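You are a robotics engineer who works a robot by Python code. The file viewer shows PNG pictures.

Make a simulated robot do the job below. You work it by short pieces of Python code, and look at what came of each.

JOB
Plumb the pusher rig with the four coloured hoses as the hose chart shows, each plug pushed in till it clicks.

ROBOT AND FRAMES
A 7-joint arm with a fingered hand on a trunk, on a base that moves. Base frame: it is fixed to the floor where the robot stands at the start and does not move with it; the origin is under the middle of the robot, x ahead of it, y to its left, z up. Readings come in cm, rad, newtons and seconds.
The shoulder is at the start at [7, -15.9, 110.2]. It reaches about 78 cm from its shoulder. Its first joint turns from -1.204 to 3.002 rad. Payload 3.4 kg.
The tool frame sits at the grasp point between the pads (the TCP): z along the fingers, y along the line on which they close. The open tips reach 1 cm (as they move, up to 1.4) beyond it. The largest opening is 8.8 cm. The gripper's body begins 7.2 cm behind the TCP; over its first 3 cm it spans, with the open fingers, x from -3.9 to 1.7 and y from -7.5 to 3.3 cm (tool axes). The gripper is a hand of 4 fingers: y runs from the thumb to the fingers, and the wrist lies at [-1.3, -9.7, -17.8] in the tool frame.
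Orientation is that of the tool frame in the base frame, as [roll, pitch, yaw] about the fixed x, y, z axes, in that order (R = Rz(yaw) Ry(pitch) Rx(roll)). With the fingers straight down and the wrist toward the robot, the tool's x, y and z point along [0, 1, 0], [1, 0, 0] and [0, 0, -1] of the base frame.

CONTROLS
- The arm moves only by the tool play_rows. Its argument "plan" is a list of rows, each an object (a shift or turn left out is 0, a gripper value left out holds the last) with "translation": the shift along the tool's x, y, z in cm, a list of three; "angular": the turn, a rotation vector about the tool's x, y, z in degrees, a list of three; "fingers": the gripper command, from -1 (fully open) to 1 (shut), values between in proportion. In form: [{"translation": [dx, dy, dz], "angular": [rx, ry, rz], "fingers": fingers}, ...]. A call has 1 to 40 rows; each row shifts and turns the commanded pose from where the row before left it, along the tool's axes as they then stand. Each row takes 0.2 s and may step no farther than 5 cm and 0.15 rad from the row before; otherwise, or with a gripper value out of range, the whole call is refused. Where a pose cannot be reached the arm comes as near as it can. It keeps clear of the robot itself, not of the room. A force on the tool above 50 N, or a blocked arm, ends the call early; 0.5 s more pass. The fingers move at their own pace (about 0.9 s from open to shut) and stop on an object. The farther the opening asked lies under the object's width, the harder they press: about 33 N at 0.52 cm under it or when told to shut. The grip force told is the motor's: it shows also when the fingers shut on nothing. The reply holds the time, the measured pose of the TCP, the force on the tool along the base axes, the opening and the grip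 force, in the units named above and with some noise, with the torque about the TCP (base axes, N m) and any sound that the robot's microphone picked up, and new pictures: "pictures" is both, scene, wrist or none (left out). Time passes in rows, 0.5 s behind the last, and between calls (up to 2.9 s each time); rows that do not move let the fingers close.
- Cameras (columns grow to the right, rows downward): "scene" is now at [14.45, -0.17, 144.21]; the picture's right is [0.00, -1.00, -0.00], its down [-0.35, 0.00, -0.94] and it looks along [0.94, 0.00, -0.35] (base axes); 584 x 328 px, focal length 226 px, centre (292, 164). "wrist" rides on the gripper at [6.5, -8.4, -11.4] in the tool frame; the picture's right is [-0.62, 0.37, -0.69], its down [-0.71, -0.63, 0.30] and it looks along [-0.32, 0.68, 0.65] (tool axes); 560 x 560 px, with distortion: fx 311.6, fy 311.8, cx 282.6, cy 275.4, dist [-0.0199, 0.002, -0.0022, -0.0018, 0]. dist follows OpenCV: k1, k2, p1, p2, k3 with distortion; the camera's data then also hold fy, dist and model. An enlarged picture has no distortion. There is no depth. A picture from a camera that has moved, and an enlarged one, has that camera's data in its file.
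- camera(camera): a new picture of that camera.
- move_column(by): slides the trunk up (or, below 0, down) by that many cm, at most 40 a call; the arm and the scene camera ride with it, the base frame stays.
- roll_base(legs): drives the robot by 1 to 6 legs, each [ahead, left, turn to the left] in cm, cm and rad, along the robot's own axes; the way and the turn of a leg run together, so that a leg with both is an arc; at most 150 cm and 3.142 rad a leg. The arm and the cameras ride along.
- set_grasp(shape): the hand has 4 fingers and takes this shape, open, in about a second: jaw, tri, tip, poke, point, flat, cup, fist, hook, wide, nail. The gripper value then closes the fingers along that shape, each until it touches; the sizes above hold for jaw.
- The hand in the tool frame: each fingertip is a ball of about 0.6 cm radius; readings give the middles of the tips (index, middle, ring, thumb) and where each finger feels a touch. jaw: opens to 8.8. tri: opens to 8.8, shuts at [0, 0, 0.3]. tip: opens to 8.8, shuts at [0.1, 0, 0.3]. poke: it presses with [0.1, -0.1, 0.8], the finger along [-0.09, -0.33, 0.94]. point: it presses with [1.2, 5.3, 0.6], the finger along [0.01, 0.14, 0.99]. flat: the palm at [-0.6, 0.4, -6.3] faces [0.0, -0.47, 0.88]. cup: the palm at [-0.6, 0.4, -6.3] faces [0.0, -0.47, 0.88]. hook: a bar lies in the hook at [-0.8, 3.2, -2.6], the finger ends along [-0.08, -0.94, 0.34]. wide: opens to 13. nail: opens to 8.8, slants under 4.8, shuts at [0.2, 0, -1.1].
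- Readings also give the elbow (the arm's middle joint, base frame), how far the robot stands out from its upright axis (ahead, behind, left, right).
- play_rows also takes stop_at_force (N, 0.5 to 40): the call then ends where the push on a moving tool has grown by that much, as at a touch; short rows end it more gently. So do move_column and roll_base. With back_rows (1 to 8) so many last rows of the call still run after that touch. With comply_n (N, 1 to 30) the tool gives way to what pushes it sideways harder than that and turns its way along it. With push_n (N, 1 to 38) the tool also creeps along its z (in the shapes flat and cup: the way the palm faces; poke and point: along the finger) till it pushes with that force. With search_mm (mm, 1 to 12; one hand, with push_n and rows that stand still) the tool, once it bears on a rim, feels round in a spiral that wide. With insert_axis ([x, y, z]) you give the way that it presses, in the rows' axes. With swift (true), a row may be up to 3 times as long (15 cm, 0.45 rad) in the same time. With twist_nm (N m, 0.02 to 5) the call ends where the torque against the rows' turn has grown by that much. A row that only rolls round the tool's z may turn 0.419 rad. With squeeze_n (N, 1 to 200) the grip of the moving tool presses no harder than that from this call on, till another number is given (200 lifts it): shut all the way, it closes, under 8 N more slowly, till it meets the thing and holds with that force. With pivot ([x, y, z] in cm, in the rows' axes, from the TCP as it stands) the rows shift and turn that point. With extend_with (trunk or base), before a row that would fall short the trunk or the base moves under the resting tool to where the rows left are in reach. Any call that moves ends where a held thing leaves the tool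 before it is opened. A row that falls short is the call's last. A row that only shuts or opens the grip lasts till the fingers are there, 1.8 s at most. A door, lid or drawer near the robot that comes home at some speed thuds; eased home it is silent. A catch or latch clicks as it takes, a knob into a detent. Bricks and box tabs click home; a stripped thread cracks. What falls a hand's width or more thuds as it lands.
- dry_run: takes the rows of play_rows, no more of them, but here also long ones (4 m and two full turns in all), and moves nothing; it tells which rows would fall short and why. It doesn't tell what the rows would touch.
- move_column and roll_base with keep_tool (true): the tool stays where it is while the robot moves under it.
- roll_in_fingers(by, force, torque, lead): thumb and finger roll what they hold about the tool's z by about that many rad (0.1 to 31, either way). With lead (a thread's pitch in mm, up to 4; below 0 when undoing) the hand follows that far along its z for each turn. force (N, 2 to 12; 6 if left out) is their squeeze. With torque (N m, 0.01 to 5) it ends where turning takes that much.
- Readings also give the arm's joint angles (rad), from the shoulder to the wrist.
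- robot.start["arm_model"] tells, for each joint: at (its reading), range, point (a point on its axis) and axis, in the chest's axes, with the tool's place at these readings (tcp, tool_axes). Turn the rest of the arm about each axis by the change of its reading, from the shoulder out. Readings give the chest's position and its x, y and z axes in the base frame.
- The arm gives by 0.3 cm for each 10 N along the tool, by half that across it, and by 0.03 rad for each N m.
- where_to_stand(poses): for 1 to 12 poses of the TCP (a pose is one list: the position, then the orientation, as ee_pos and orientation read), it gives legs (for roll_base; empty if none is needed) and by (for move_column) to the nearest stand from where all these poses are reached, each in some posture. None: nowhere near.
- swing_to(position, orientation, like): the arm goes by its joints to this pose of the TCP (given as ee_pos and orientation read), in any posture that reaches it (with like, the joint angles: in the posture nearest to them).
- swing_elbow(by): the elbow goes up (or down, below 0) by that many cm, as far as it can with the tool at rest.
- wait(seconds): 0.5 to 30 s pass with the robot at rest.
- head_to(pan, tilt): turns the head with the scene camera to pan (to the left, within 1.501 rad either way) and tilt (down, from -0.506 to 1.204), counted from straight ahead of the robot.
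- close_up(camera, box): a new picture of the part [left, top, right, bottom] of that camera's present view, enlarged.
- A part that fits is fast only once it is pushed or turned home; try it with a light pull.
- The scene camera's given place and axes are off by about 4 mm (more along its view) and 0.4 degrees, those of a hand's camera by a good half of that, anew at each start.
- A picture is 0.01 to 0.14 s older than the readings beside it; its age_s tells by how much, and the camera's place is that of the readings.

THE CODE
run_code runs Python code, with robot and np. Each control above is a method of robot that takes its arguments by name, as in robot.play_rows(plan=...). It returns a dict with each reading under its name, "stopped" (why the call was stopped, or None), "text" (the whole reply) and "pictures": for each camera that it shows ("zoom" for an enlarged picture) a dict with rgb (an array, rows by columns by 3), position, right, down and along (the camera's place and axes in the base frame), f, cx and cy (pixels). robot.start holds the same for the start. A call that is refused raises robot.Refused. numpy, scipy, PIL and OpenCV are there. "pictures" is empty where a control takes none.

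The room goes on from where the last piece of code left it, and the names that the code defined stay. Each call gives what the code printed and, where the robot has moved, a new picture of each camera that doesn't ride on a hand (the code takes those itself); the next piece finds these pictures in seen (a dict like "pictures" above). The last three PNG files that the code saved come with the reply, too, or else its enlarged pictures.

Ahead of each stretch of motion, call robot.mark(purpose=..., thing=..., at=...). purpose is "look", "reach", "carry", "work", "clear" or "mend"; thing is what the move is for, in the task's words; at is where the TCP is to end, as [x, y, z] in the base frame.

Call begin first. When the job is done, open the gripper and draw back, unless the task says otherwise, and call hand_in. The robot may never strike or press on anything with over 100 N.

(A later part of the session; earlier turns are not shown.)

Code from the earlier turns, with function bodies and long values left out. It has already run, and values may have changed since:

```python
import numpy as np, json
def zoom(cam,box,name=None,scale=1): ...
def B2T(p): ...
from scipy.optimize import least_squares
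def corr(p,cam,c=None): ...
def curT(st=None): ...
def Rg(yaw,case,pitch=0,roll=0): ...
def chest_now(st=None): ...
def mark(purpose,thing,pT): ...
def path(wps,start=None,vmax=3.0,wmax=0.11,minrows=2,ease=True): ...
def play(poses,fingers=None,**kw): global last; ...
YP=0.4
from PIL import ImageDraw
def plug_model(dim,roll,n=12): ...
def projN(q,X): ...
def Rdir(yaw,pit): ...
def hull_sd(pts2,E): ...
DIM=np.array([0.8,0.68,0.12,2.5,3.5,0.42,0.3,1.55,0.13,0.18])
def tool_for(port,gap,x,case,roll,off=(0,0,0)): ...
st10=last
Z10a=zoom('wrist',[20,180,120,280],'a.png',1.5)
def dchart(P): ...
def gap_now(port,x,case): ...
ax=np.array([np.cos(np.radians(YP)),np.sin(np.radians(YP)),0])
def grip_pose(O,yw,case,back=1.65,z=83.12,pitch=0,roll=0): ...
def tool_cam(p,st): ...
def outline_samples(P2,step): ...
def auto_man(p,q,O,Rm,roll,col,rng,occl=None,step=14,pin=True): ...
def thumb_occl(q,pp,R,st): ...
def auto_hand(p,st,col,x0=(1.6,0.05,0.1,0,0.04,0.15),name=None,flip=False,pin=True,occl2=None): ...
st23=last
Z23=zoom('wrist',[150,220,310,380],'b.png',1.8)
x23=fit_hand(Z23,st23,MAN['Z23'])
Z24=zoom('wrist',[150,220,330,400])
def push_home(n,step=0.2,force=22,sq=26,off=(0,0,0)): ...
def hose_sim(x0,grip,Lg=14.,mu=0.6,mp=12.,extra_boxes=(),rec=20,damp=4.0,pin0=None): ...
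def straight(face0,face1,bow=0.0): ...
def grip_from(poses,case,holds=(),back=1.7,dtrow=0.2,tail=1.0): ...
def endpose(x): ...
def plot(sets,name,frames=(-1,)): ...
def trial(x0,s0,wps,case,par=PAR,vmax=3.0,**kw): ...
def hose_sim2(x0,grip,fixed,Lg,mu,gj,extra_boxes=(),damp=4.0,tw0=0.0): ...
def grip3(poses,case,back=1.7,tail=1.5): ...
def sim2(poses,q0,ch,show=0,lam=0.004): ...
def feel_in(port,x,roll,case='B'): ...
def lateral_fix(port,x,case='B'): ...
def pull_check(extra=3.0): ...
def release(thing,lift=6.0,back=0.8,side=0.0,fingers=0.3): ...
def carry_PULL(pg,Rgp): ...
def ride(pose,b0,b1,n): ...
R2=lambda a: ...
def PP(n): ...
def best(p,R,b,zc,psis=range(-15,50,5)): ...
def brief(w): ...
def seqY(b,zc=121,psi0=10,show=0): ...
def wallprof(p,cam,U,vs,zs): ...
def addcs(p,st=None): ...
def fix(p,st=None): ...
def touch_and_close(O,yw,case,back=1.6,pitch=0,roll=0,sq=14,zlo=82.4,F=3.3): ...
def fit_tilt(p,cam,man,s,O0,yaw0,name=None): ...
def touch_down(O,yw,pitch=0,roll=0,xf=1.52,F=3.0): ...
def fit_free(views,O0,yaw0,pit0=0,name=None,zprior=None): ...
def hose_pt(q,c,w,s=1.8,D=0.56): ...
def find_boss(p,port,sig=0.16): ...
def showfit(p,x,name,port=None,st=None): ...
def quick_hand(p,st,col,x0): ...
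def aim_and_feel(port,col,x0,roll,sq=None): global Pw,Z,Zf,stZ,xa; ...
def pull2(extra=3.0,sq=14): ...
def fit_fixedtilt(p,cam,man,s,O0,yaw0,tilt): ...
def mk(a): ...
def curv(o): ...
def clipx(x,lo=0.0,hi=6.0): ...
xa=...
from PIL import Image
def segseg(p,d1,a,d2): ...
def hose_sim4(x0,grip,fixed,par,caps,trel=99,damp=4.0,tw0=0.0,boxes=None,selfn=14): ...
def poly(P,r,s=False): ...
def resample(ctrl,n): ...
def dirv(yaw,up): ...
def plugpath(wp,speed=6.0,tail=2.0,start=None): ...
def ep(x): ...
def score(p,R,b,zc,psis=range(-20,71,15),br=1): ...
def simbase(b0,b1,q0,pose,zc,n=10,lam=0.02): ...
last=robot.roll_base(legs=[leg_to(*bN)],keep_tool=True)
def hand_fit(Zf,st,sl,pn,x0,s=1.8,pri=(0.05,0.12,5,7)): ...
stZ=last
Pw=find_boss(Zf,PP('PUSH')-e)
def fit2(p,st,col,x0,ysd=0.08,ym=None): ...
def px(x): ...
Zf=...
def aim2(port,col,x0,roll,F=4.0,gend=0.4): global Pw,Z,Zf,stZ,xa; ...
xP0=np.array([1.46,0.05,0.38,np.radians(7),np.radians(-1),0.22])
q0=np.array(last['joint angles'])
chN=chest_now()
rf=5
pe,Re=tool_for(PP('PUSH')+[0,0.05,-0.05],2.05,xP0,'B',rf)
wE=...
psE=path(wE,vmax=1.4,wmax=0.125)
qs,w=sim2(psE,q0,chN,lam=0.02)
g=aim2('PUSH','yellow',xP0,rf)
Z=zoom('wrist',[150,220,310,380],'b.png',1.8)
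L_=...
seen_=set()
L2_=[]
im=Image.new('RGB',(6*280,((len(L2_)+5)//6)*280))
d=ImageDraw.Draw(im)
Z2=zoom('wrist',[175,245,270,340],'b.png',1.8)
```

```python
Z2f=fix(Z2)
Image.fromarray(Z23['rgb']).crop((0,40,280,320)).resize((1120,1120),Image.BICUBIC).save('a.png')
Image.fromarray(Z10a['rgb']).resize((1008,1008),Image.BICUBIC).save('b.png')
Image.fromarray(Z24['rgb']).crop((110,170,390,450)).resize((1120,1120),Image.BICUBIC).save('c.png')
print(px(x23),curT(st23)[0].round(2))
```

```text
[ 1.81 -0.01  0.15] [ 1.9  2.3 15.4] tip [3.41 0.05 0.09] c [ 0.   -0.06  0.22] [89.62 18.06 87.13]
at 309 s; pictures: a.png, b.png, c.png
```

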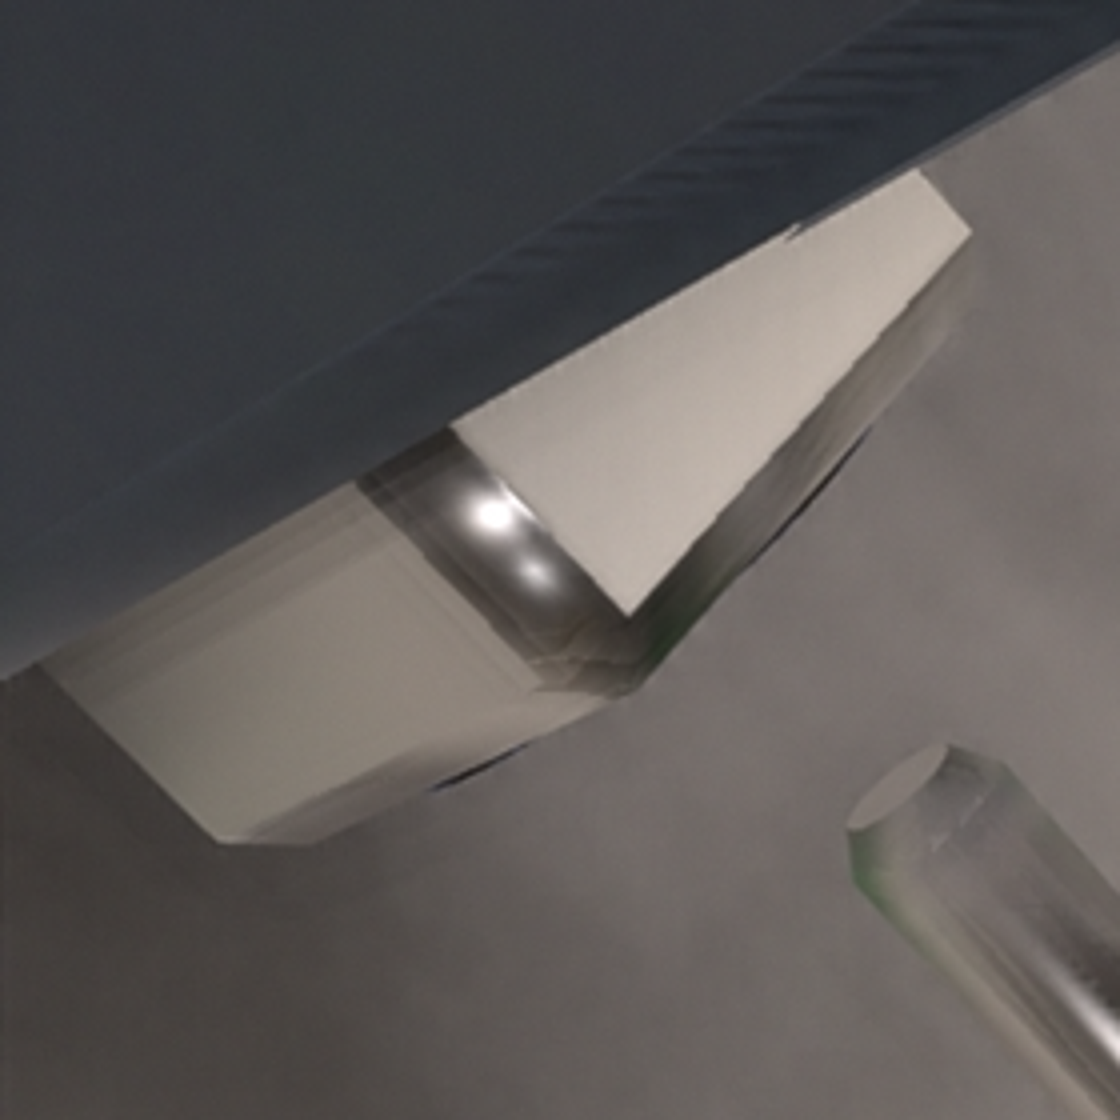

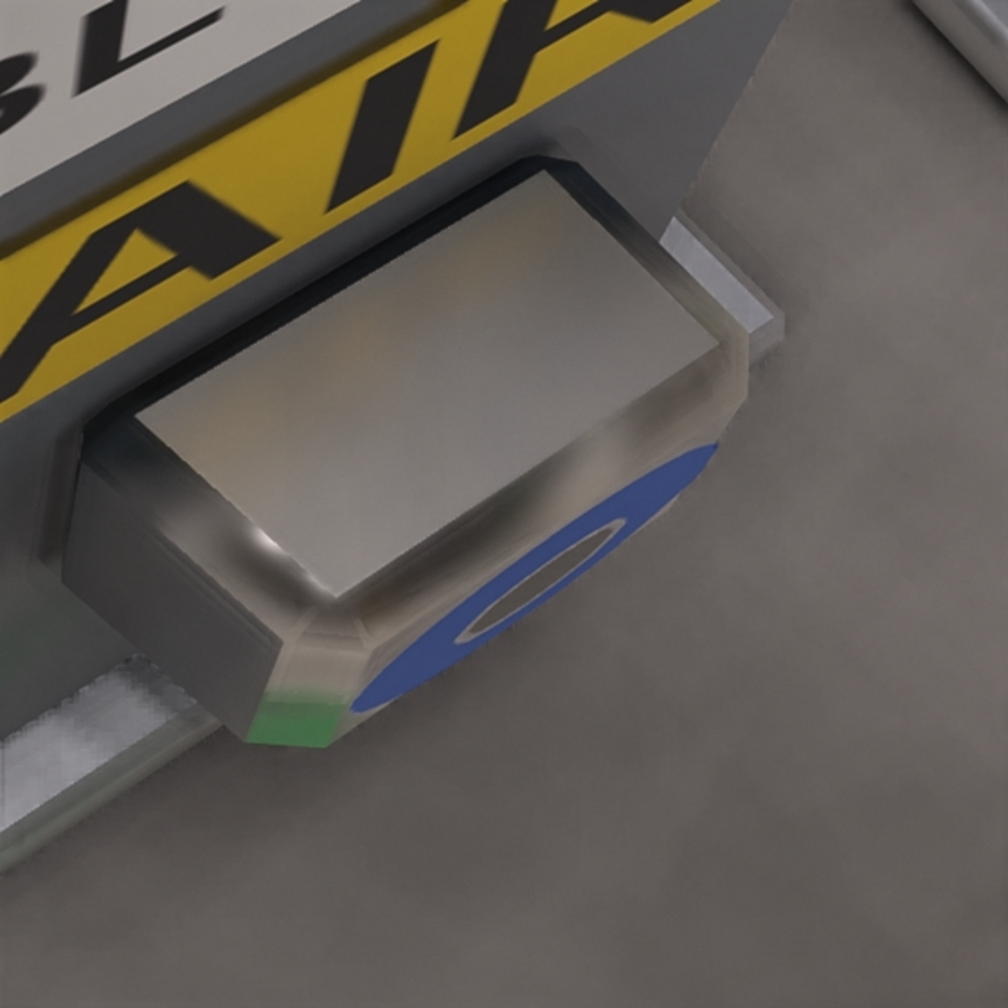

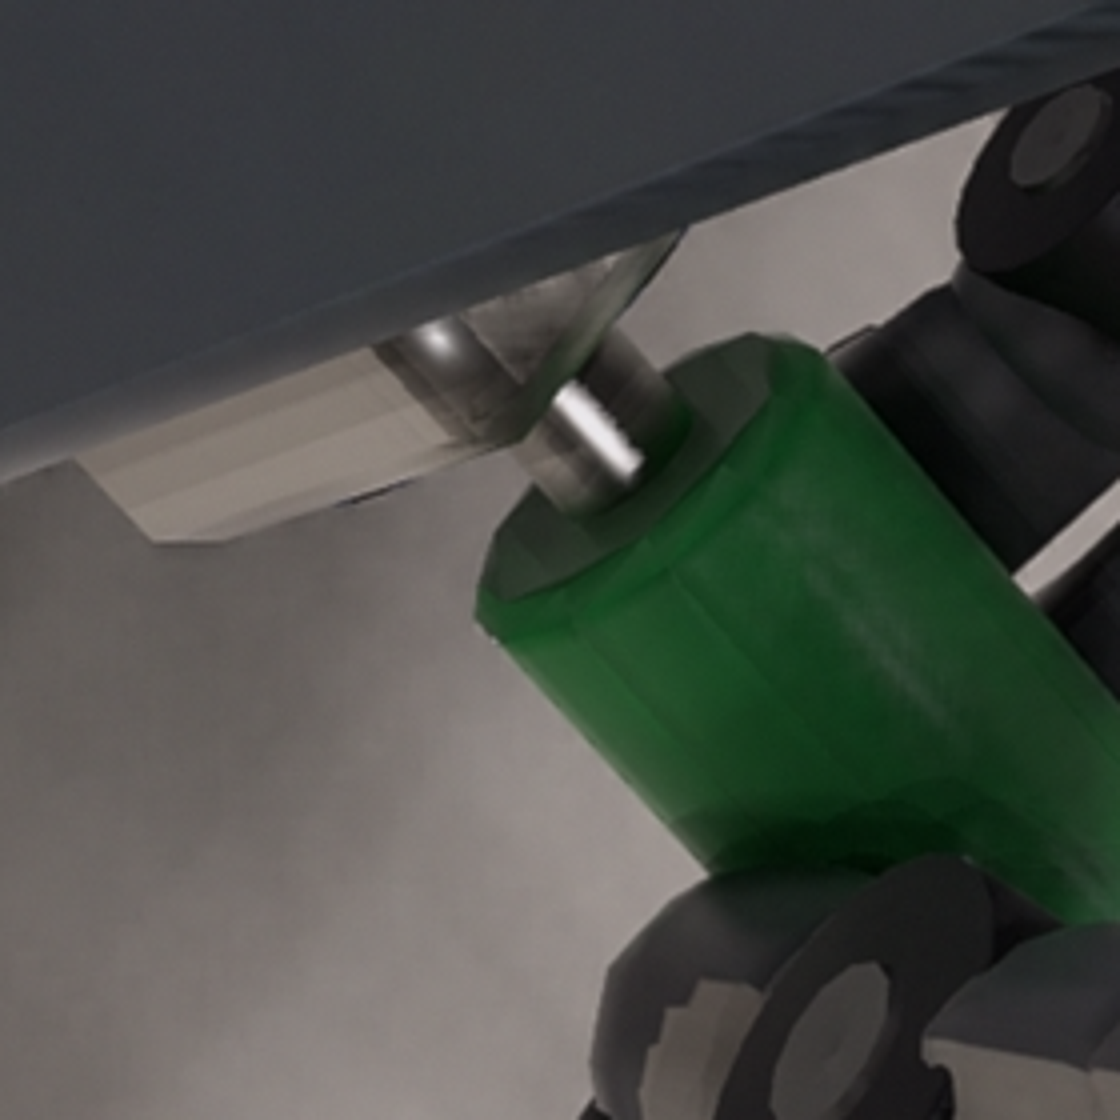

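```python
def bossV(W_,c,c2=None):
    a=W_-c;c2=c if c2 is None else c2
    return {'TL':(c2,a,W_),'TR':(c2,-a,W_),'LT':(c2,W_,a),'LB':(c2,W_,-a),'FLB':(0,a,-a),'FTR':(0,-a,a),'H':(-0.02,0,0)}
Rp_=Rdir(np.radians(YP),0)
o23={k:(np.array(v)/4+[0,40]) for k,v in {'TL':(629,615),'TR':(971,232),'LB':(220,843),'FLB':(308,845)}.items()}
o10={k:np.array(v)/1.8 for k,v in {'TL':(338,598),'TR':(719,343),'LT':(280,643),'LB':(247,741),'FLB':(326,748),'FTR':(748,396),'H':(541,581)}.items()}
oN={k:np.array(v)/1.8 for k,v in {'TL':(441,524),'TR':(711,263),'LT':(381,568),'LB':(182,659),'FLB':(241,666),'FTR':(713,318)}.items()}
def bres(q,P,ob,dims):
    V=bossV(*dims);return (projN(q,P+np.array([V[k] for k in ob])@Rp_.T)-np.array(list(ob.values()))).ravel()
q23,q10,qN_=corr(fix(Z23,st23),'w'),corr(fix(Z10a,st10),'w'),corr(Z2f,'w')
def f(x): return np.r_[bres(q23,x[2:5],o23,x[:2])/0.6,bres(q10,x[5:8],o10,x[:2])/1.0,(x[2:5]-PP('AIR'))/0.07,(x[5:8]-PP('AIR'))/0.07]
b=least_squares(f,np.r_[1.15,0.25,PP('AIR'),PP('AIR')]);BD=b.x[:2];print(round(b.cost,1),BD.round(3),(b.x[2:5]-PP('AIR')).round(2),(b.x[5:8]-PP('AIR')).round(2),np.sqrt(np.diag(np.linalg.inv(b.jac.T@b.jac)))[:2])
for dims in (BD,(1.1,0.22),(1.15,0.23),(1.2,0.24)):
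    r_=[]
    for q_,ob_,nm_ in ((q23,o23,'AIR'),(q10,o10,'AIR'),(qN_,oN,'PUSH')):
        b=least_squares(lambda P:bres(q_,P,ob_,dims),PP(nm_));r_.append(((b.x-PP(nm_)).round(2).tolist(),round(b.cost,1)))
    print(np.round(dims,3),r_)
slN=[(573,925),(615,965),(655,1003),(575,890),(581,850),(610,807),(712,701),(760,668),(805,662),(840,671),(900,728),(960,786),(1000,824)]
pnN=[(410,612),(460,660),(520,717),(590,786),(520,519),(580,575),(640,631),(700,690)]
xN=hand_fit(Z2f,last,slN,pnN,xa,pri=(0.06,0.12,8,6));showfit(Z2f,xN,'a.png');gap_now(PP('PUSH'),xN,'B')
```

```text
15.9 [1.104 0.205] [-0.08  0.06 -0.03] [-0.04  0.24 -0.07] [0.00463244 0.00317856]
[1.104 0.205] [([-0.09, 0.06, -0.03], np.float64(0.4)), ([-0.04, 0.24, -0.06], np.float64(7.3)), ([0.08, 0.09, -0.0], np.float64(5.2))]
[1.1  0.22] [([-0.07, 0.15, 0.09], np.float64(3.0)), ([-0.07, 0.29, 0.12], np.float64(15.6)), ([0.1, 0.19, 0.16], np.float64(15.7))]
[1.15 0.23] [([-0.18, -0.19, -0.4], np.float64(3.0)), ([0.01, 0.09, -0.58], np.float64(15.6)), ([0.0, -0.15, -0.38], np.float64(15.7))]
[1.2  0.24] [([-0.28, -0.54, -0.88], np.float64(3.0)), ([0.09, -0.11, -1.28], np.float64(15.7)), ([-0.09, -0.48, -0.93], np.float64(15.7))]
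5.5 [1.43 0.03 0.47] [ 1.  -4.1 23.9]
5.5 [1.43 0.03 0.47] [ 1.  -4.1 -6. ]
5.5 [1.43 0.03 0.47] [ 1.  -4.1 23.9]
13.8 [ 1.49 -0.14  0.22] [-1.5 -0.3 13.1]
sd [0.01 0.03 0.04 0.46 0.67 1.78]
in hand [1.43 0.03 0.47] yaw,pitch,roll [ 1.  -4.1 23.9] tip [3.02 0.06 0.58]
 face-port [-1.47  0.18  0.01] dir [ 0.992  0.115 -0.047] tip lateral [ 0.36 -0.07]
at 309 s; pictures: a.png
```

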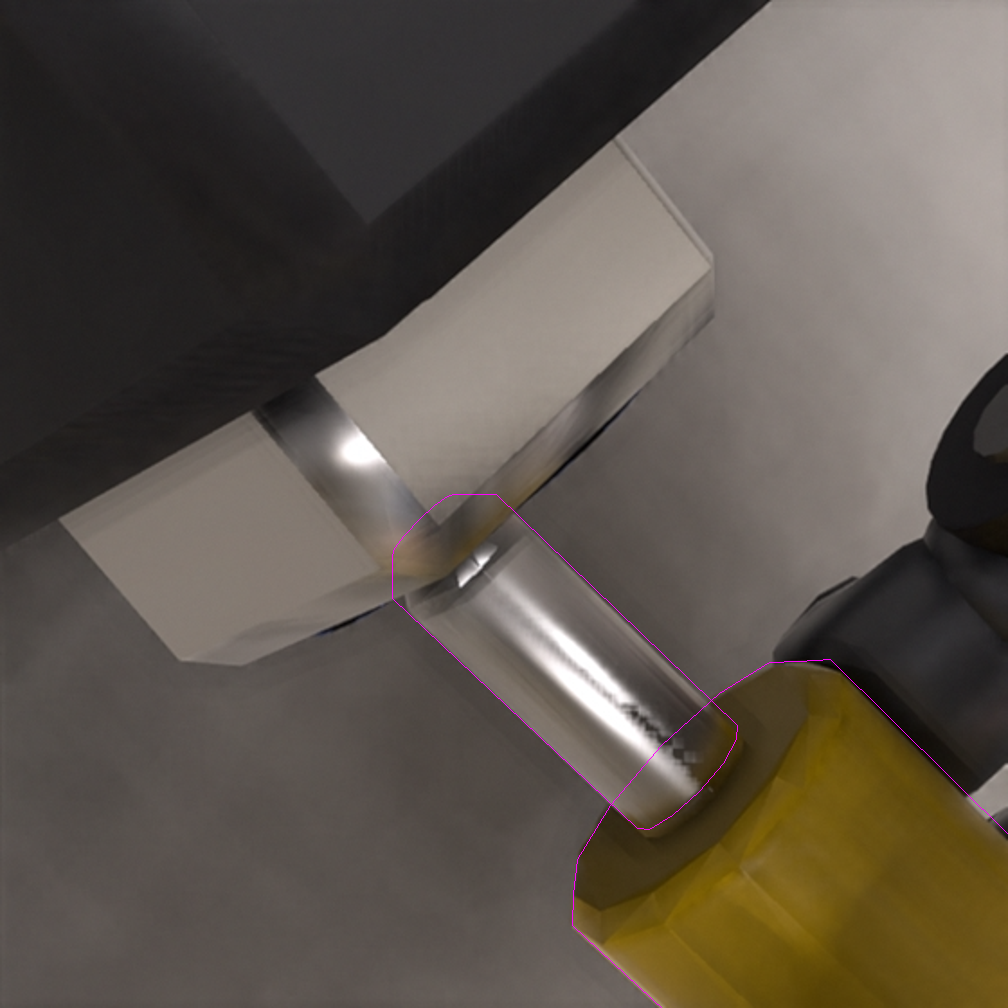

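```python
p0,R0=curT();lat=np.array([-ax[1],ax[0],0])
ps=[(p0-ax*0.09-lat*0.04,R0)]+[(p0-ax*0.1-lat*s_+[0,0,0.02],R0) for s_ in (0.11,0.18,0.25,0.32)]+[(p0-ax*0.02-lat*0.32+[0,0,0.02],R0)]
play(ps)
Z2=zoom('wrist',[175,245,270,340],'b.png',1.8);Z=zoom('wrist',[150,220,310,380],'a.png',1.8)
```

```text
t 310.2 stopped None TCP [ 91.45 -24.75  87.46] x [0.991 0.128 0.029] z [ 0.018  0.088 -0.996]
 F(T) [-2.7  1.1  0.3] M [0.   0.02 0.05] open 0.9 grip 19.3 tips [[0.51, 1.07, 0.28], [-0.64, 1.01, 0.38], [-2.06, -0.26, -5.46], [0.05, -1.24, 0.23]]
 q [ 2.442  0.747 -0.827  2.115  0.714  0.436  0.159] psi -8.0 base [52.46 12.23  0.45] chest z 121.51 {'chart': (2.3, 'fore'), 'rig': (1.8, 'cam'), 'wall': (31.6, 'cam'), 'head': (14.0, 'upper'), 'chest': (14.1, 'upper')}
  * touch : [[0.66, 0.74, 0.32], [-0.63, 0.75, 0.34], None, [0.1, -0.83, 0.25]]
  * joints allow a turn about the tool's z of : [0.175, -6.283]
at 310 s; pictures: scene, b.png, a.png
```

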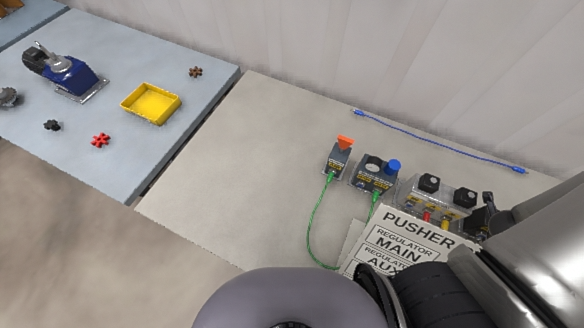

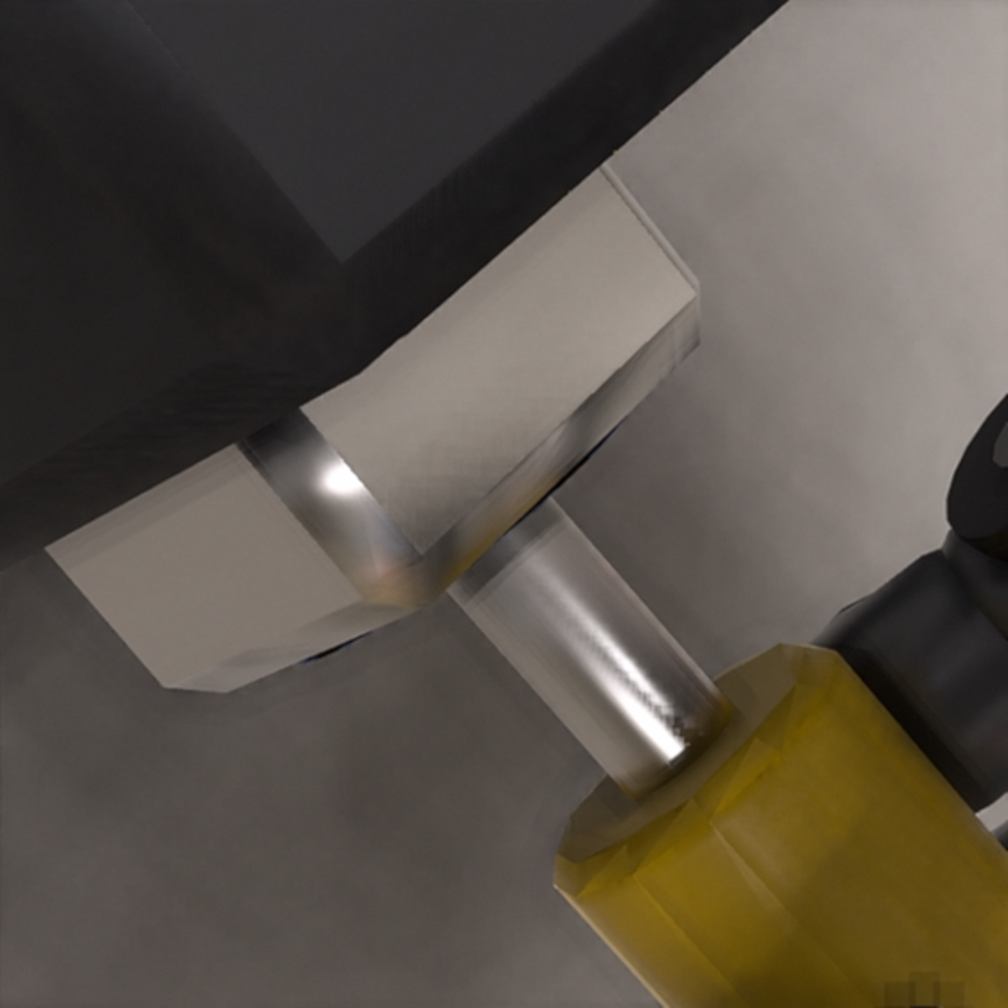

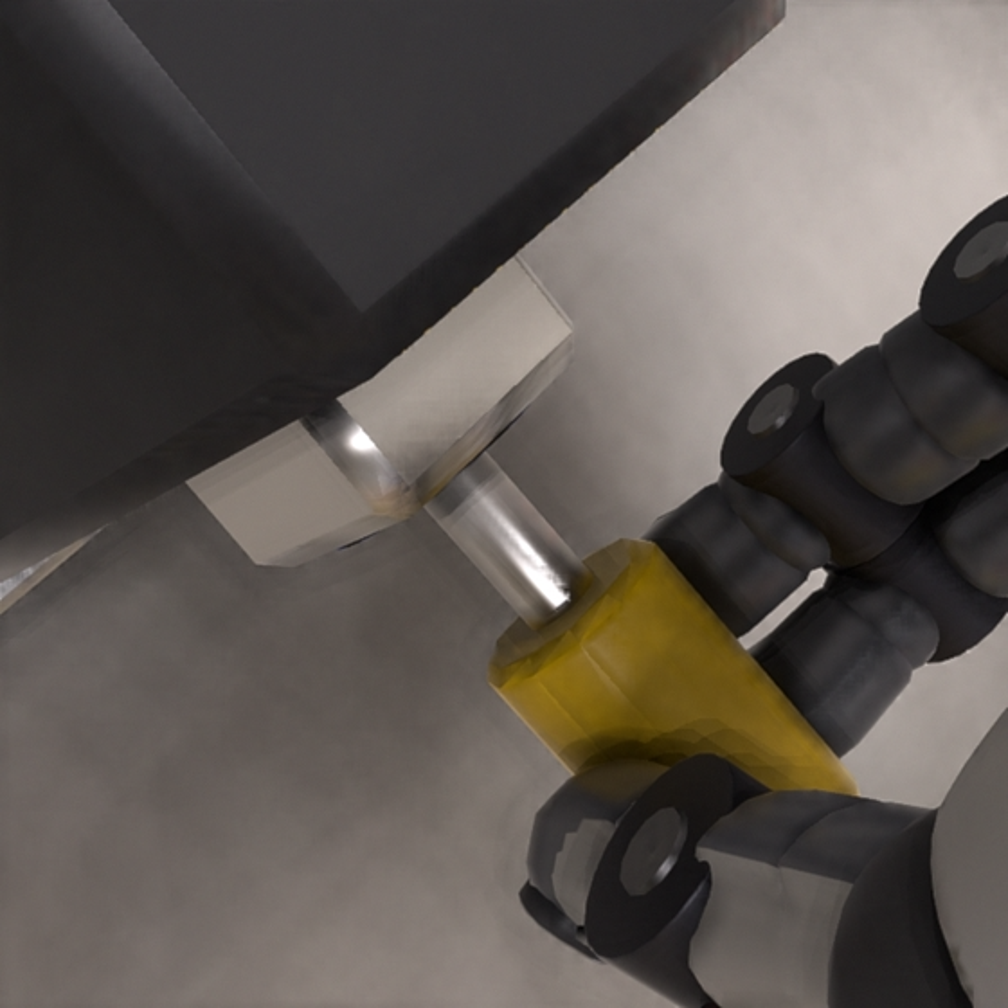

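```python
Z2f=fix(Z2);qN_=corr(Z2f,'w')
oN={k:np.array(v)/1.8 for k,v in {'TL':(423,553),'TR':(694,291),'LB':(164,686),'FLB':(224,692),'FTR':(698,345)}.items()}
b=least_squares(lambda P:bres(qN_,P,oN,BD),PP('PUSH'));Pb=b.x;print((Pb-PP('PUSH')).round(2),round(b.cost,1))
slN=[(553,885),(600,941),(650,1000),(557,852),(572,816),(608,779),(718,677),(780,643),(825,647),(840,653),(890,718),(950,795),(1000,860)]
pnN=[(449,594),(500,655),(550,715),(600,773),(553,499),(600,552),(650,607),(708,673)]
for pri in ((0.06,0.12,8,6),(0.06,0.08,8,3)):
    xN=hand_fit(Z2f,last,slN,pnN,xa,pri=pri);gap_now(Pb,xN,'B')
showfit(Z2f,xN,'a.png')
im=Image.open('a.png');d=ImageDraw.Draw(im);th=np.linspace(0,2*np.pi,40)
d.line([tuple(a) for a in projN(qN_,Pb+np.column_stack([0*th,0.33*np.cos(th),0.33*np.sin(th)]))*1.8],fill='lime');im.save('a.png')
Zf=fix(Z);x_,ns,npn,cost=fit2(Zf,last,'yellow',xN);print(ns,npn,round(cost,1),px(x_));gap_now(Pb,x_,'B')
```

```text
[0.01 0.09 0.02] 3.1
26.7 [1.54 0.11 0.49] [ 7.8 -4.6  1.2]
26.7 [1.54 0.11 0.49] [ 7.8 -4.6 31.2]
26.7 [1.54 0.11 0.49] [ 7.8 -4.6  1.2]
30.1 [1.53 0.09 0.47] [ 7.1 -3.3 16.1]
sd [0.02 0.03 0.05 0.57 0.77 1.78]
 face-port [-1.39 -0.09  0.04] dir [ 0.998 -0.001 -0.063] tip lateral [-0.09 -0.06]
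27.1 [1.55 0.1  0.47] [ 7.8 -4.5 31.7]
27.1 [1.55 0.1  0.47] [ 7.8 -4.5  1.7]
27.1 [1.55 0.1  0.47] [ 7.8 -4.5  1.7]
30.5 [1.53 0.09 0.46] [ 7.  -3.2 16.1]
sd [0.02 0.03 0.05 0.57 0.77 1.7 ]
 face-port [-1.38 -0.08  0.06] dir [ 0.998  0.001 -0.061] tip lateral [-0.07 -0.04]
in hand [1.55 0.1  0.47] yaw,pitch,roll [ 7.8 -4.5 31.7] tip [3.13 0.31 0.6 ]
24 30 7.6 [1.52 0.1  0.47] [ 6.4 -3.5 12.1] tip [3.11 0.28 0.56] c [ 0.   -0.07  0.37]
 face-port [-1.41 -0.09  0.06] dir [ 0.999  0.022 -0.041] tip lateral [-0.05 -0.  ]
at 310 s; pictures: a.png
```

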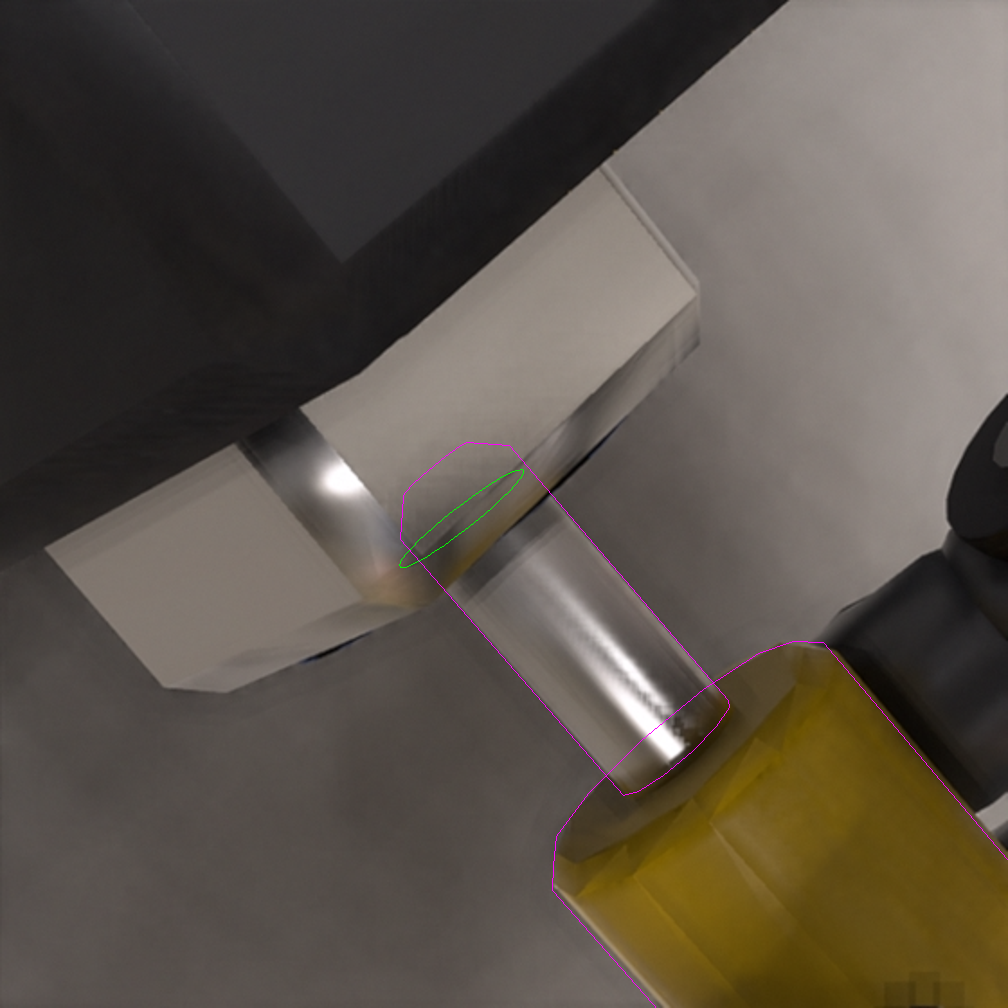

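```python
p0,R0=curT();xa=x_
play([(p0+ax*0.15*(i+1)+lat*0.08*min(1,(i+1)/2)+[0,0,-0.02],R0) for i in range(7)],stop_at_force=6);g=gap_now(Pb,xa,'B');print('g',g)
ok=None
if g<1.05:
    ok=push_home(int(round((g+1.35)/0.2)),force=22,sq=30);g=gap_now(Pb,xa,'B');print('snap',ok,'g',g)
Z=zoom('wrist',[150,220,310,380],'a.png',1.8)
```

```text
t 312.1 stopped None TCP [ 92.23 -24.75  87.4 ] x [0.991 0.128 0.026] z [ 0.014  0.09  -0.996]
 F(T) [-5.5  2.5 -0.1] M [ 0.01  0.02 -0.01] open 0.89 grip 18.3 tips [[0.51, 1.07, 0.28], [-0.64, 1.01, 0.38], [-2.06, -0.26, -5.46], [0.0, -1.21, 0.17]]
 q [ 2.407  0.726 -0.805  2.089  0.756  0.405  0.143] psi -9.2 base [52.45 12.23  0.45] chest z 121.48 {'chart': (3.2, 'fore'), 'rig': (1.8, 'hand9'), 'wall': (30.6, 'cam'), 'head': (14.0, 'upper'), 'chest': (13.9, 'upper')}
  * touch : [[0.67, 0.93, 0.36], [-0.66, 0.59, 0.31], None, [0.0, -0.78, 0.3]]
  * joints allow a turn about the tool's z of : [0.175, -6.283]
 face-port [-0.62 -0.08 -0.  ] dir [ 0.999  0.022 -0.044] tip lateral [-0.05 -0.07]
g 0.6238066901427288
t 314.7 stopped None TCP [ 93.34 -24.79  87.42] x [0.994 0.109 0.023] z [ 0.013  0.091 -0.996]
 F(T) [-23.6   0.7  -1. ] M [-0.04  0.06 -0.2 ] open 0.74 grip 30.5 tips [[0.5, 0.97, 0.24], [-0.67, 0.88, 0.3], [-2.06, -0.26, -5.46], [-0.92, -1.34, 0.08]]
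 q [ 2.325  0.674 -0.764  2.033  0.859  0.333  0.119] psi -12.7 base [52.45 12.23  0.45] chest z 121.41 {'chart': (4.4, 'fore'), 'rig': (0.7, 'hand9'), 'wall': (29.3, 'cam'), 'head': (14.0, 'upper'), 'chest': (13.6, 'upper')}
  * touch : [[0.52, 0.86, 0.13], [-0.72, 0.65, 0.3], None, [-0.89, -0.88, 0.19]]
  * joints allow a turn about the tool's z of : [0.175, -6.283]
 face-port [ 0.49 -0.15  0.01] dir [ 0.999  0.003 -0.047] tip lateral [-0.14 -0.06]
snap False g -0.4885403327858313
at 315 s; pictures: scene, a.png
```

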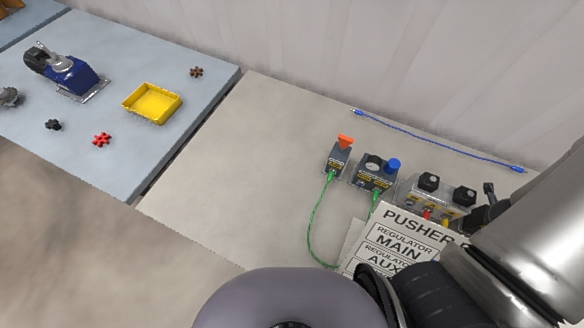

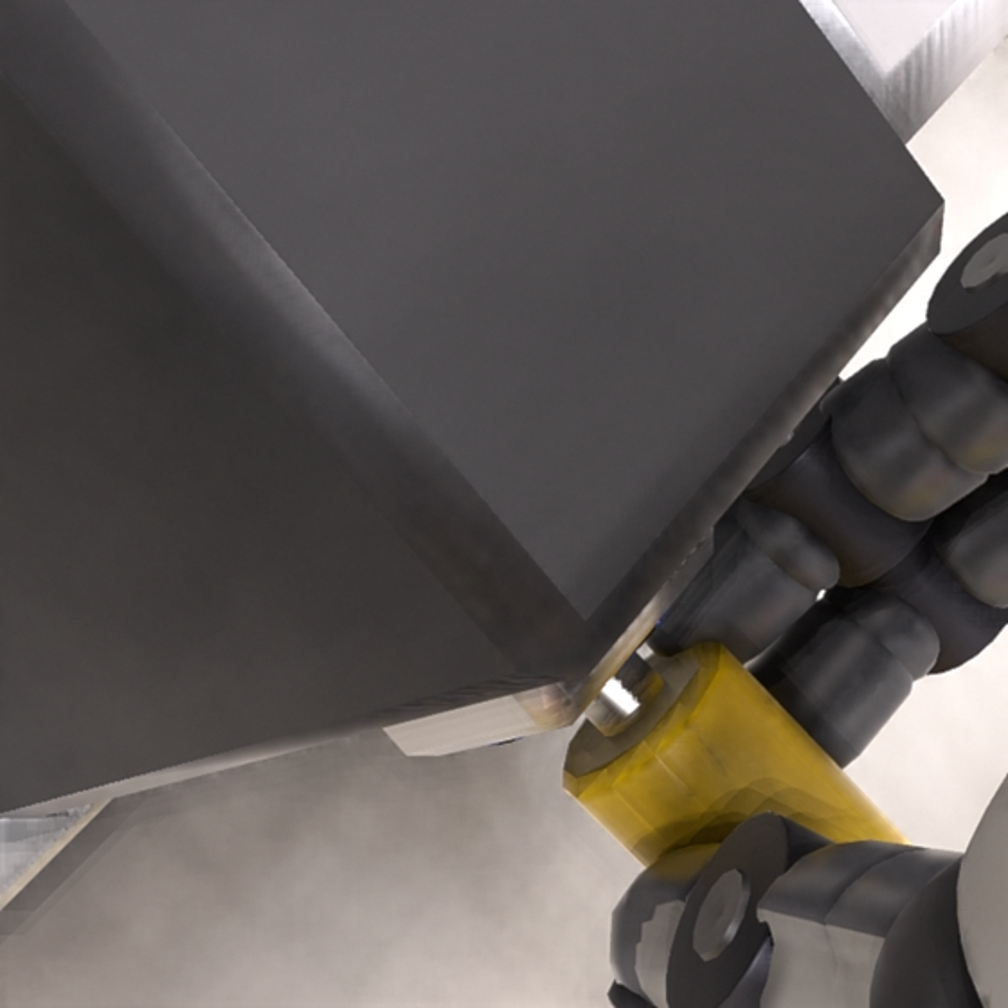

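```python
Zf=fix(Z)
slN=[(563,786),(600,821),(643,863),(568,747),(584,722),(662,660),(700,643),(722,646),(780,710),(840,775),(900,838)]
pnN=[(588,718),(596,727),(640,654),(655,672)]
xN=hand_fit(Zf,last,slN,pnN,np.array([0.6,-0.1,0.35,0.05,0,0.2]),pri=(0.1,0.12,8,6));gap_now(Pb,xN,'B');showfit(Zf,xN,'a.png')
Z2=zoom('wrist',[200,280,295,375],'b.png',1.8)
```

```text
17.4 [ 0.54 -0.1   0.48] [ 3.9 -3.1 13.3]
17.4 [ 0.53 -0.09  0.5 ] [ 3.7 -2.8 13.3]
17.5 [ 0.55 -0.1   0.47] [ 4.  -3.2 13.3]
18.1 [ 0.56 -0.14  0.42] [ 3.1 -1.8 13.3]
sd [0.04 0.06 0.09 1.32 1.83 2.83]
 face-port [-0.5  -0.05 -0.  ] dir [ 0.998  0.046 -0.036] tip lateral [ 0.02 -0.06]
in hand [ 0.54 -0.1   0.48] yaw,pitch,roll [ 3.9 -3.1 13.3] tip [2.14 0.01 0.57]
at 315 s; pictures: a.png, b.png
```

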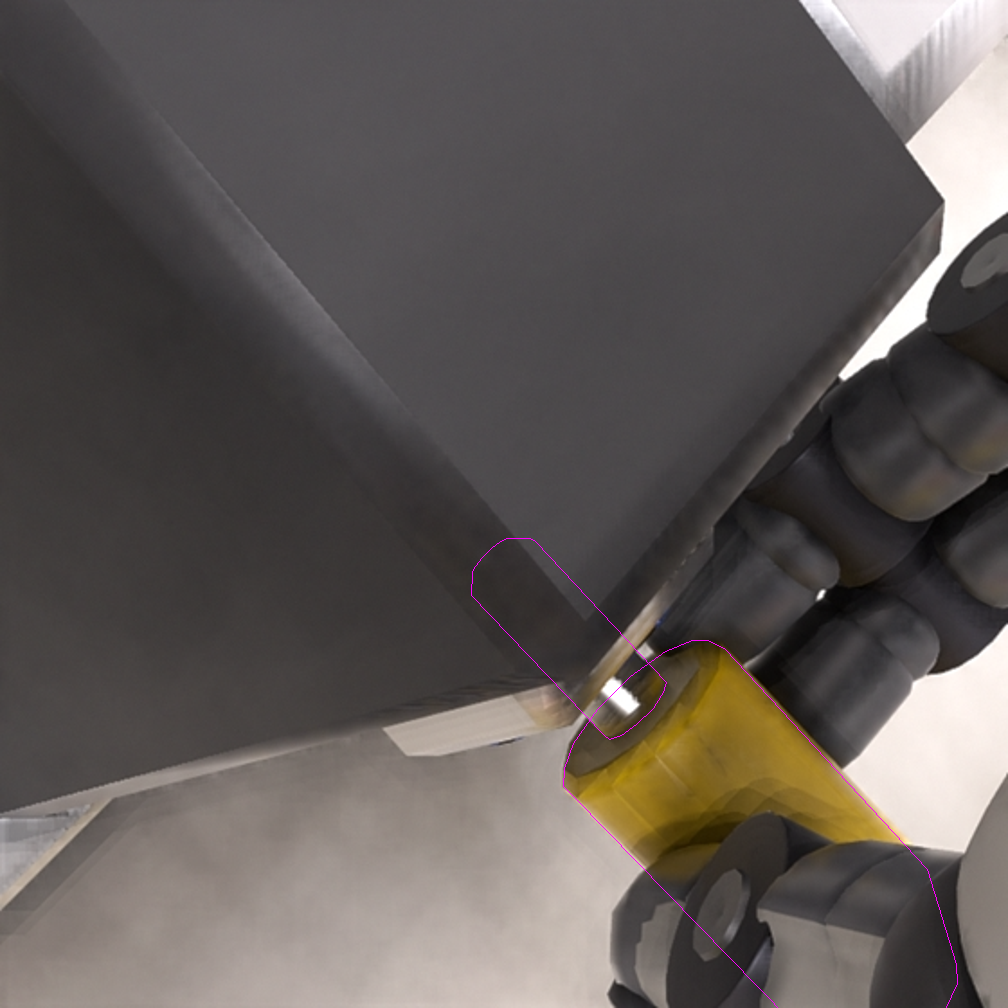

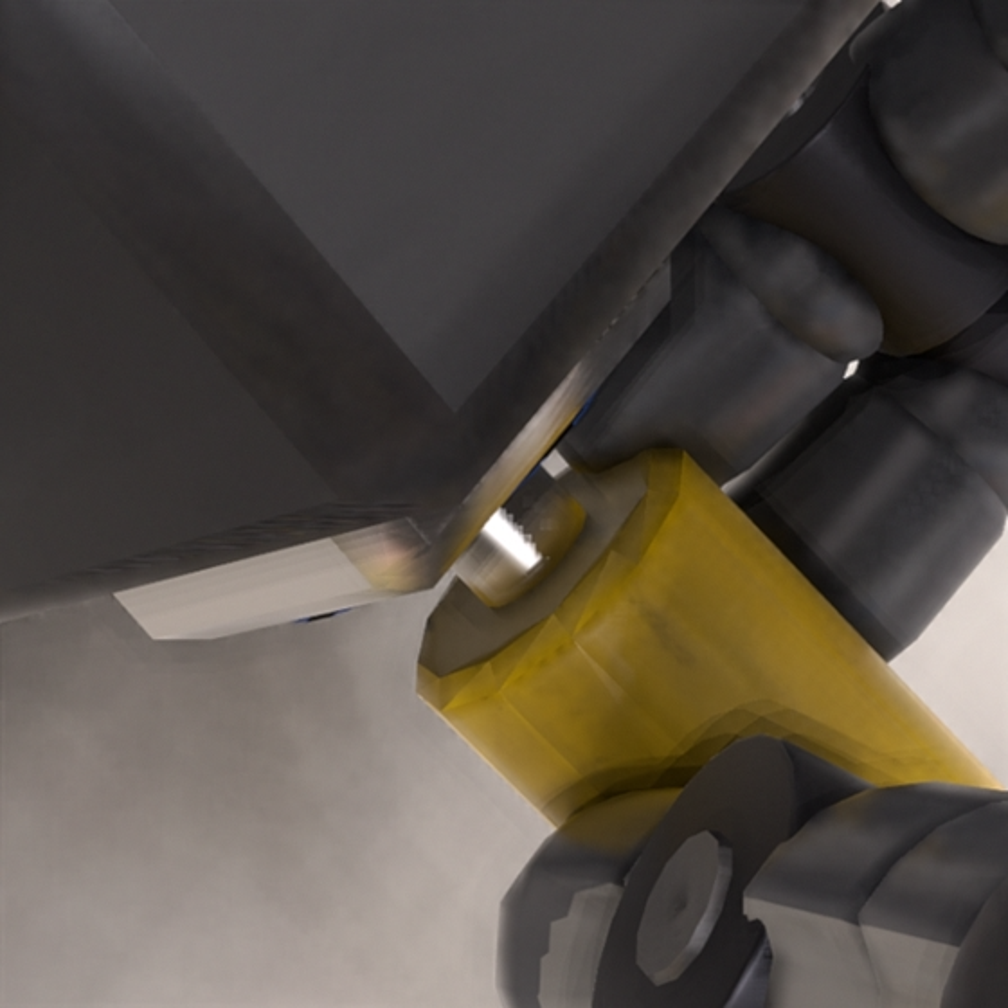

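```python
p0,R0=curT();off=ax*1.25
xT=np.array([1.72,-0.03,0.3,0,0,0.2]);pg_,Rg_=tool_for(Pb+[0,0.04,0],0.52,xT,'B',5);print(pg_.round(2))
mark('mend','yellow hose plug in cylinder PUSH',pg_)
ps=[(p0-ax*s_,R0) for s_ in (0.4,0.8,1.15,1.25,1.3)];fs=[1,1,1,0.5,0.5]
p2=path([(pg_-off,Rg_)],start=ps[-1],vmax=0.45,wmax=0.05,ease=False);ps+=p2;fs+=[0.5]*len(p2)
play(ps,fingers=fs)
Z=zoom('wrist',[150,220,310,380]);Zf=fix(Z)
x_,ns,npn,cost=quick_hand(Zf,last,'yellow',xT);print(ns,npn,round(cost,1));showfit(Zf,x_,'a.png');gap_now(Pb,x_,'B')
Z2=zoom('wrist',[175,245,290,360],'b.png',1.8)
```

```text
[ 92.14 -24.57  87.26]
t 316.8 stopped None TCP [ 92.19 -24.66  87.27] x [1.    0.021 0.017] z [ 0.015  0.081 -0.997]
 F(T) [-0.1  0.3  0.3] M [-0.01 -0.01 -0.01] open 2.38 grip 0.0 tips [[0.72, 1.71, 0.4], [-0.69, 1.76, 0.35], [-2.12, -0.62, -4.71], [-0.1, -1.83, 0.15]]
 q [ 2.311  0.654 -0.766  2.07   0.927  0.342  0.154] psi -14.1 base [52.46 12.22  0.45] chest z 121.33 {'chart': (4.2, 'fore'), 'rig': (1.4, 'cam'), 'wall': (29.7, 'cam'), 'head': (14.0, 'upper'), 'chest': (13.5, 'upper')}
  * joints allow a turn about the tool's z of : [0.0, -6.283]
22 15 30.3
in hand [1.3  0.21 0.68] yaw,pitch,roll [ 13.7 -14.3  16.7] tip [2.8  0.58 1.07]
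 face-port [-0.88 -0.25 -0.37] dir [ 0.95  -0.189 -0.248] tip lateral [-0.55 -0.76]
at 317 s; pictures: scene, a.png, b.png
```

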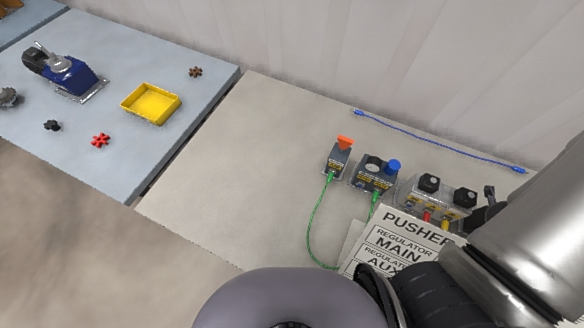

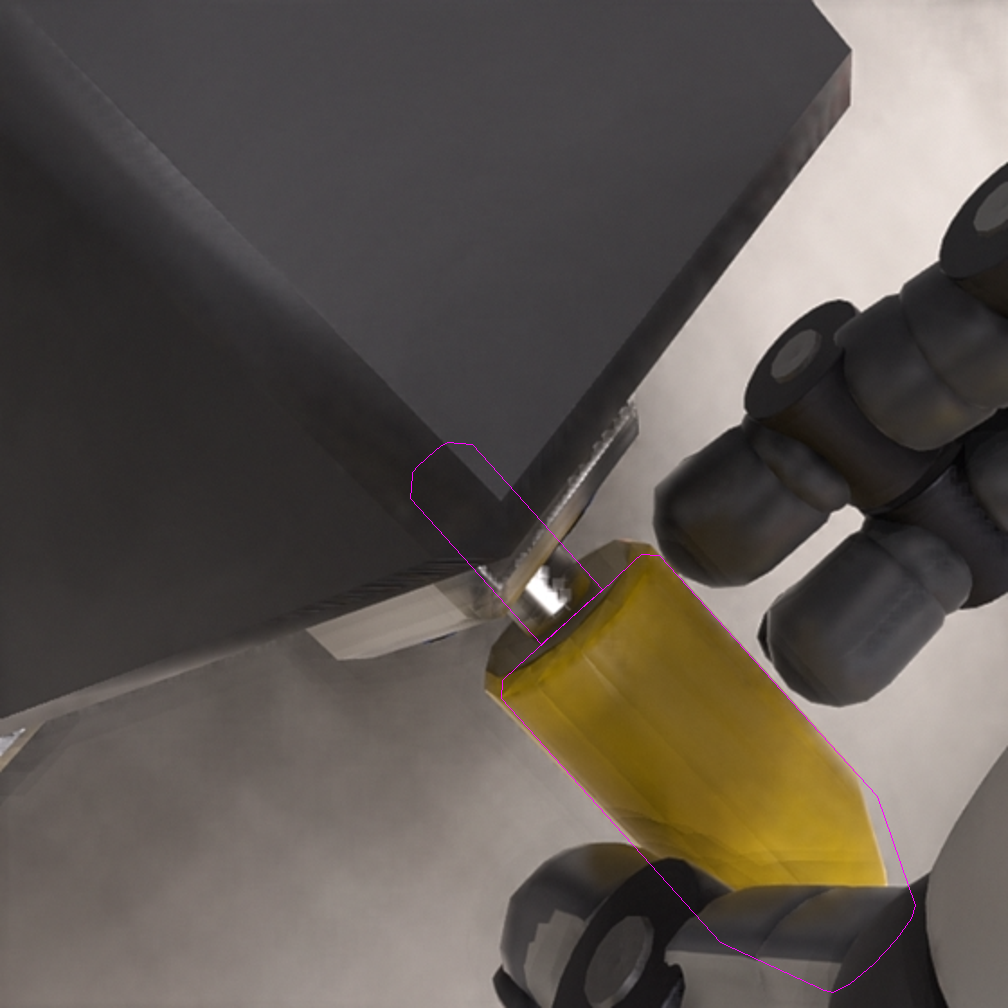

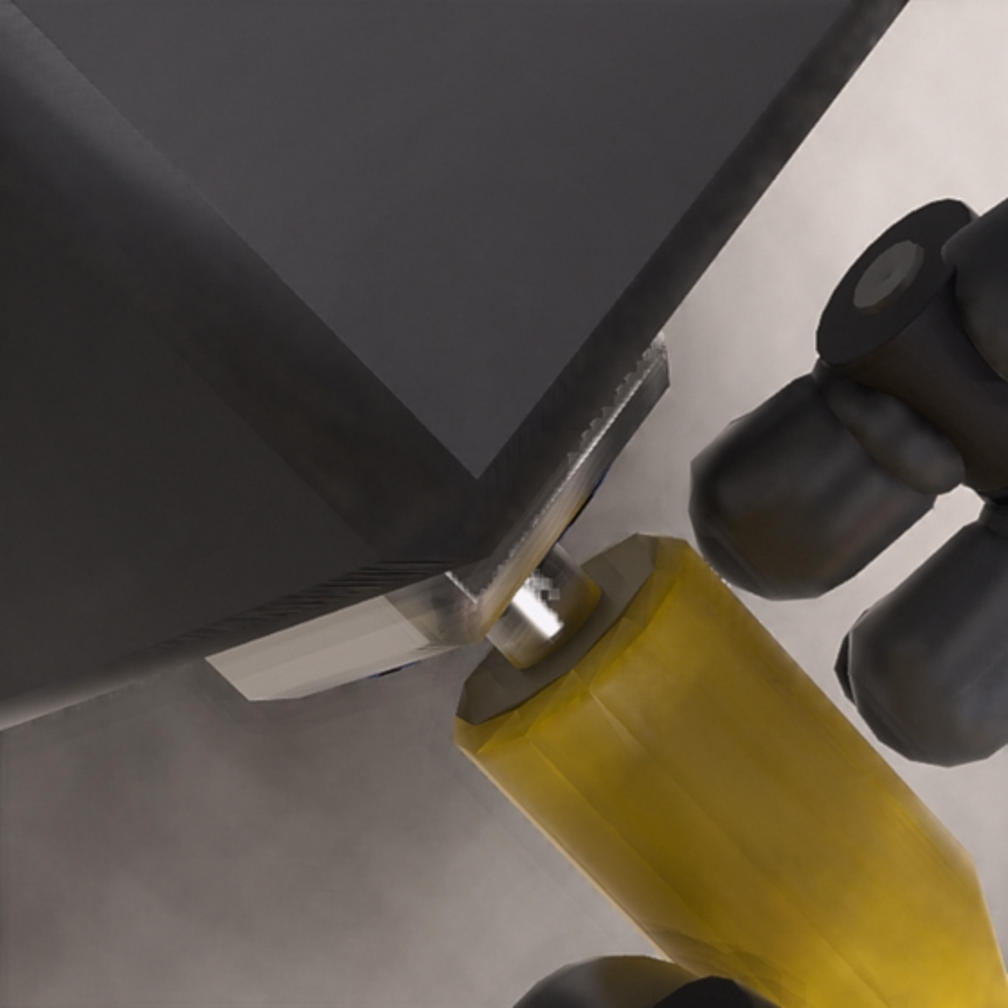

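```python
slN=[(485,688),(530,736),(580,790),(630,843),(489,654),(512,623),(586,557),(618,539),(652,544),(720,619),(790,698),(864,782),(876,835),(886,882)]
pnN=[(510,612),(520,624),(568,552),(584,570)]
pp,R=curT();q=corr(Zf,'w')
def f(x):
    r=[];Rm=Rdir(x[3],x[4])
    for M,E in zip(plug_model(DIM,x[5]),(slN,pnN)): r+=list(hull_sd(projN(q,pp+(x[:3]+M@Rm.T)@R.T),np.array(E)/1.8)/0.9)
    O_=pp+R@x[:3];d_=R@Rm[:,0];m_=O_+d_*1.0
    return np.array(r+[(m_[2]-Pb[2]+0.02)/0.06,(m_[1]-Pb[1])/0.1,d_[2]/0.06])
bs=sorted((least_squares(f,np.r_[xT[:5],ro]) for ro in (0,0.13,0.26,0.39)),key=lambda s:s.cost);xN=bs[0].x;print(bs[0].cost,px(xN));gap_now(Pb,xN,'B');showfit(Zf,xN,'a.png')
```

```text
6.6367935017578725 [ 1.6  -0.05  0.3 ] [ 4.4 -2.3 16.5] tip [3.19 0.07 0.36] c [ 0.   -0.18  0.23]
 face-port [-0.59 -0.01  0.04] dir [ 0.998 -0.052 -0.03 ] tip lateral [-0.09 -0.01]
in hand [ 1.6  -0.05  0.3 ] yaw,pitch,roll [ 4.4 -2.3 16.5] tip [3.19 0.07 0.36]
at 317 s; pictures: a.png
```

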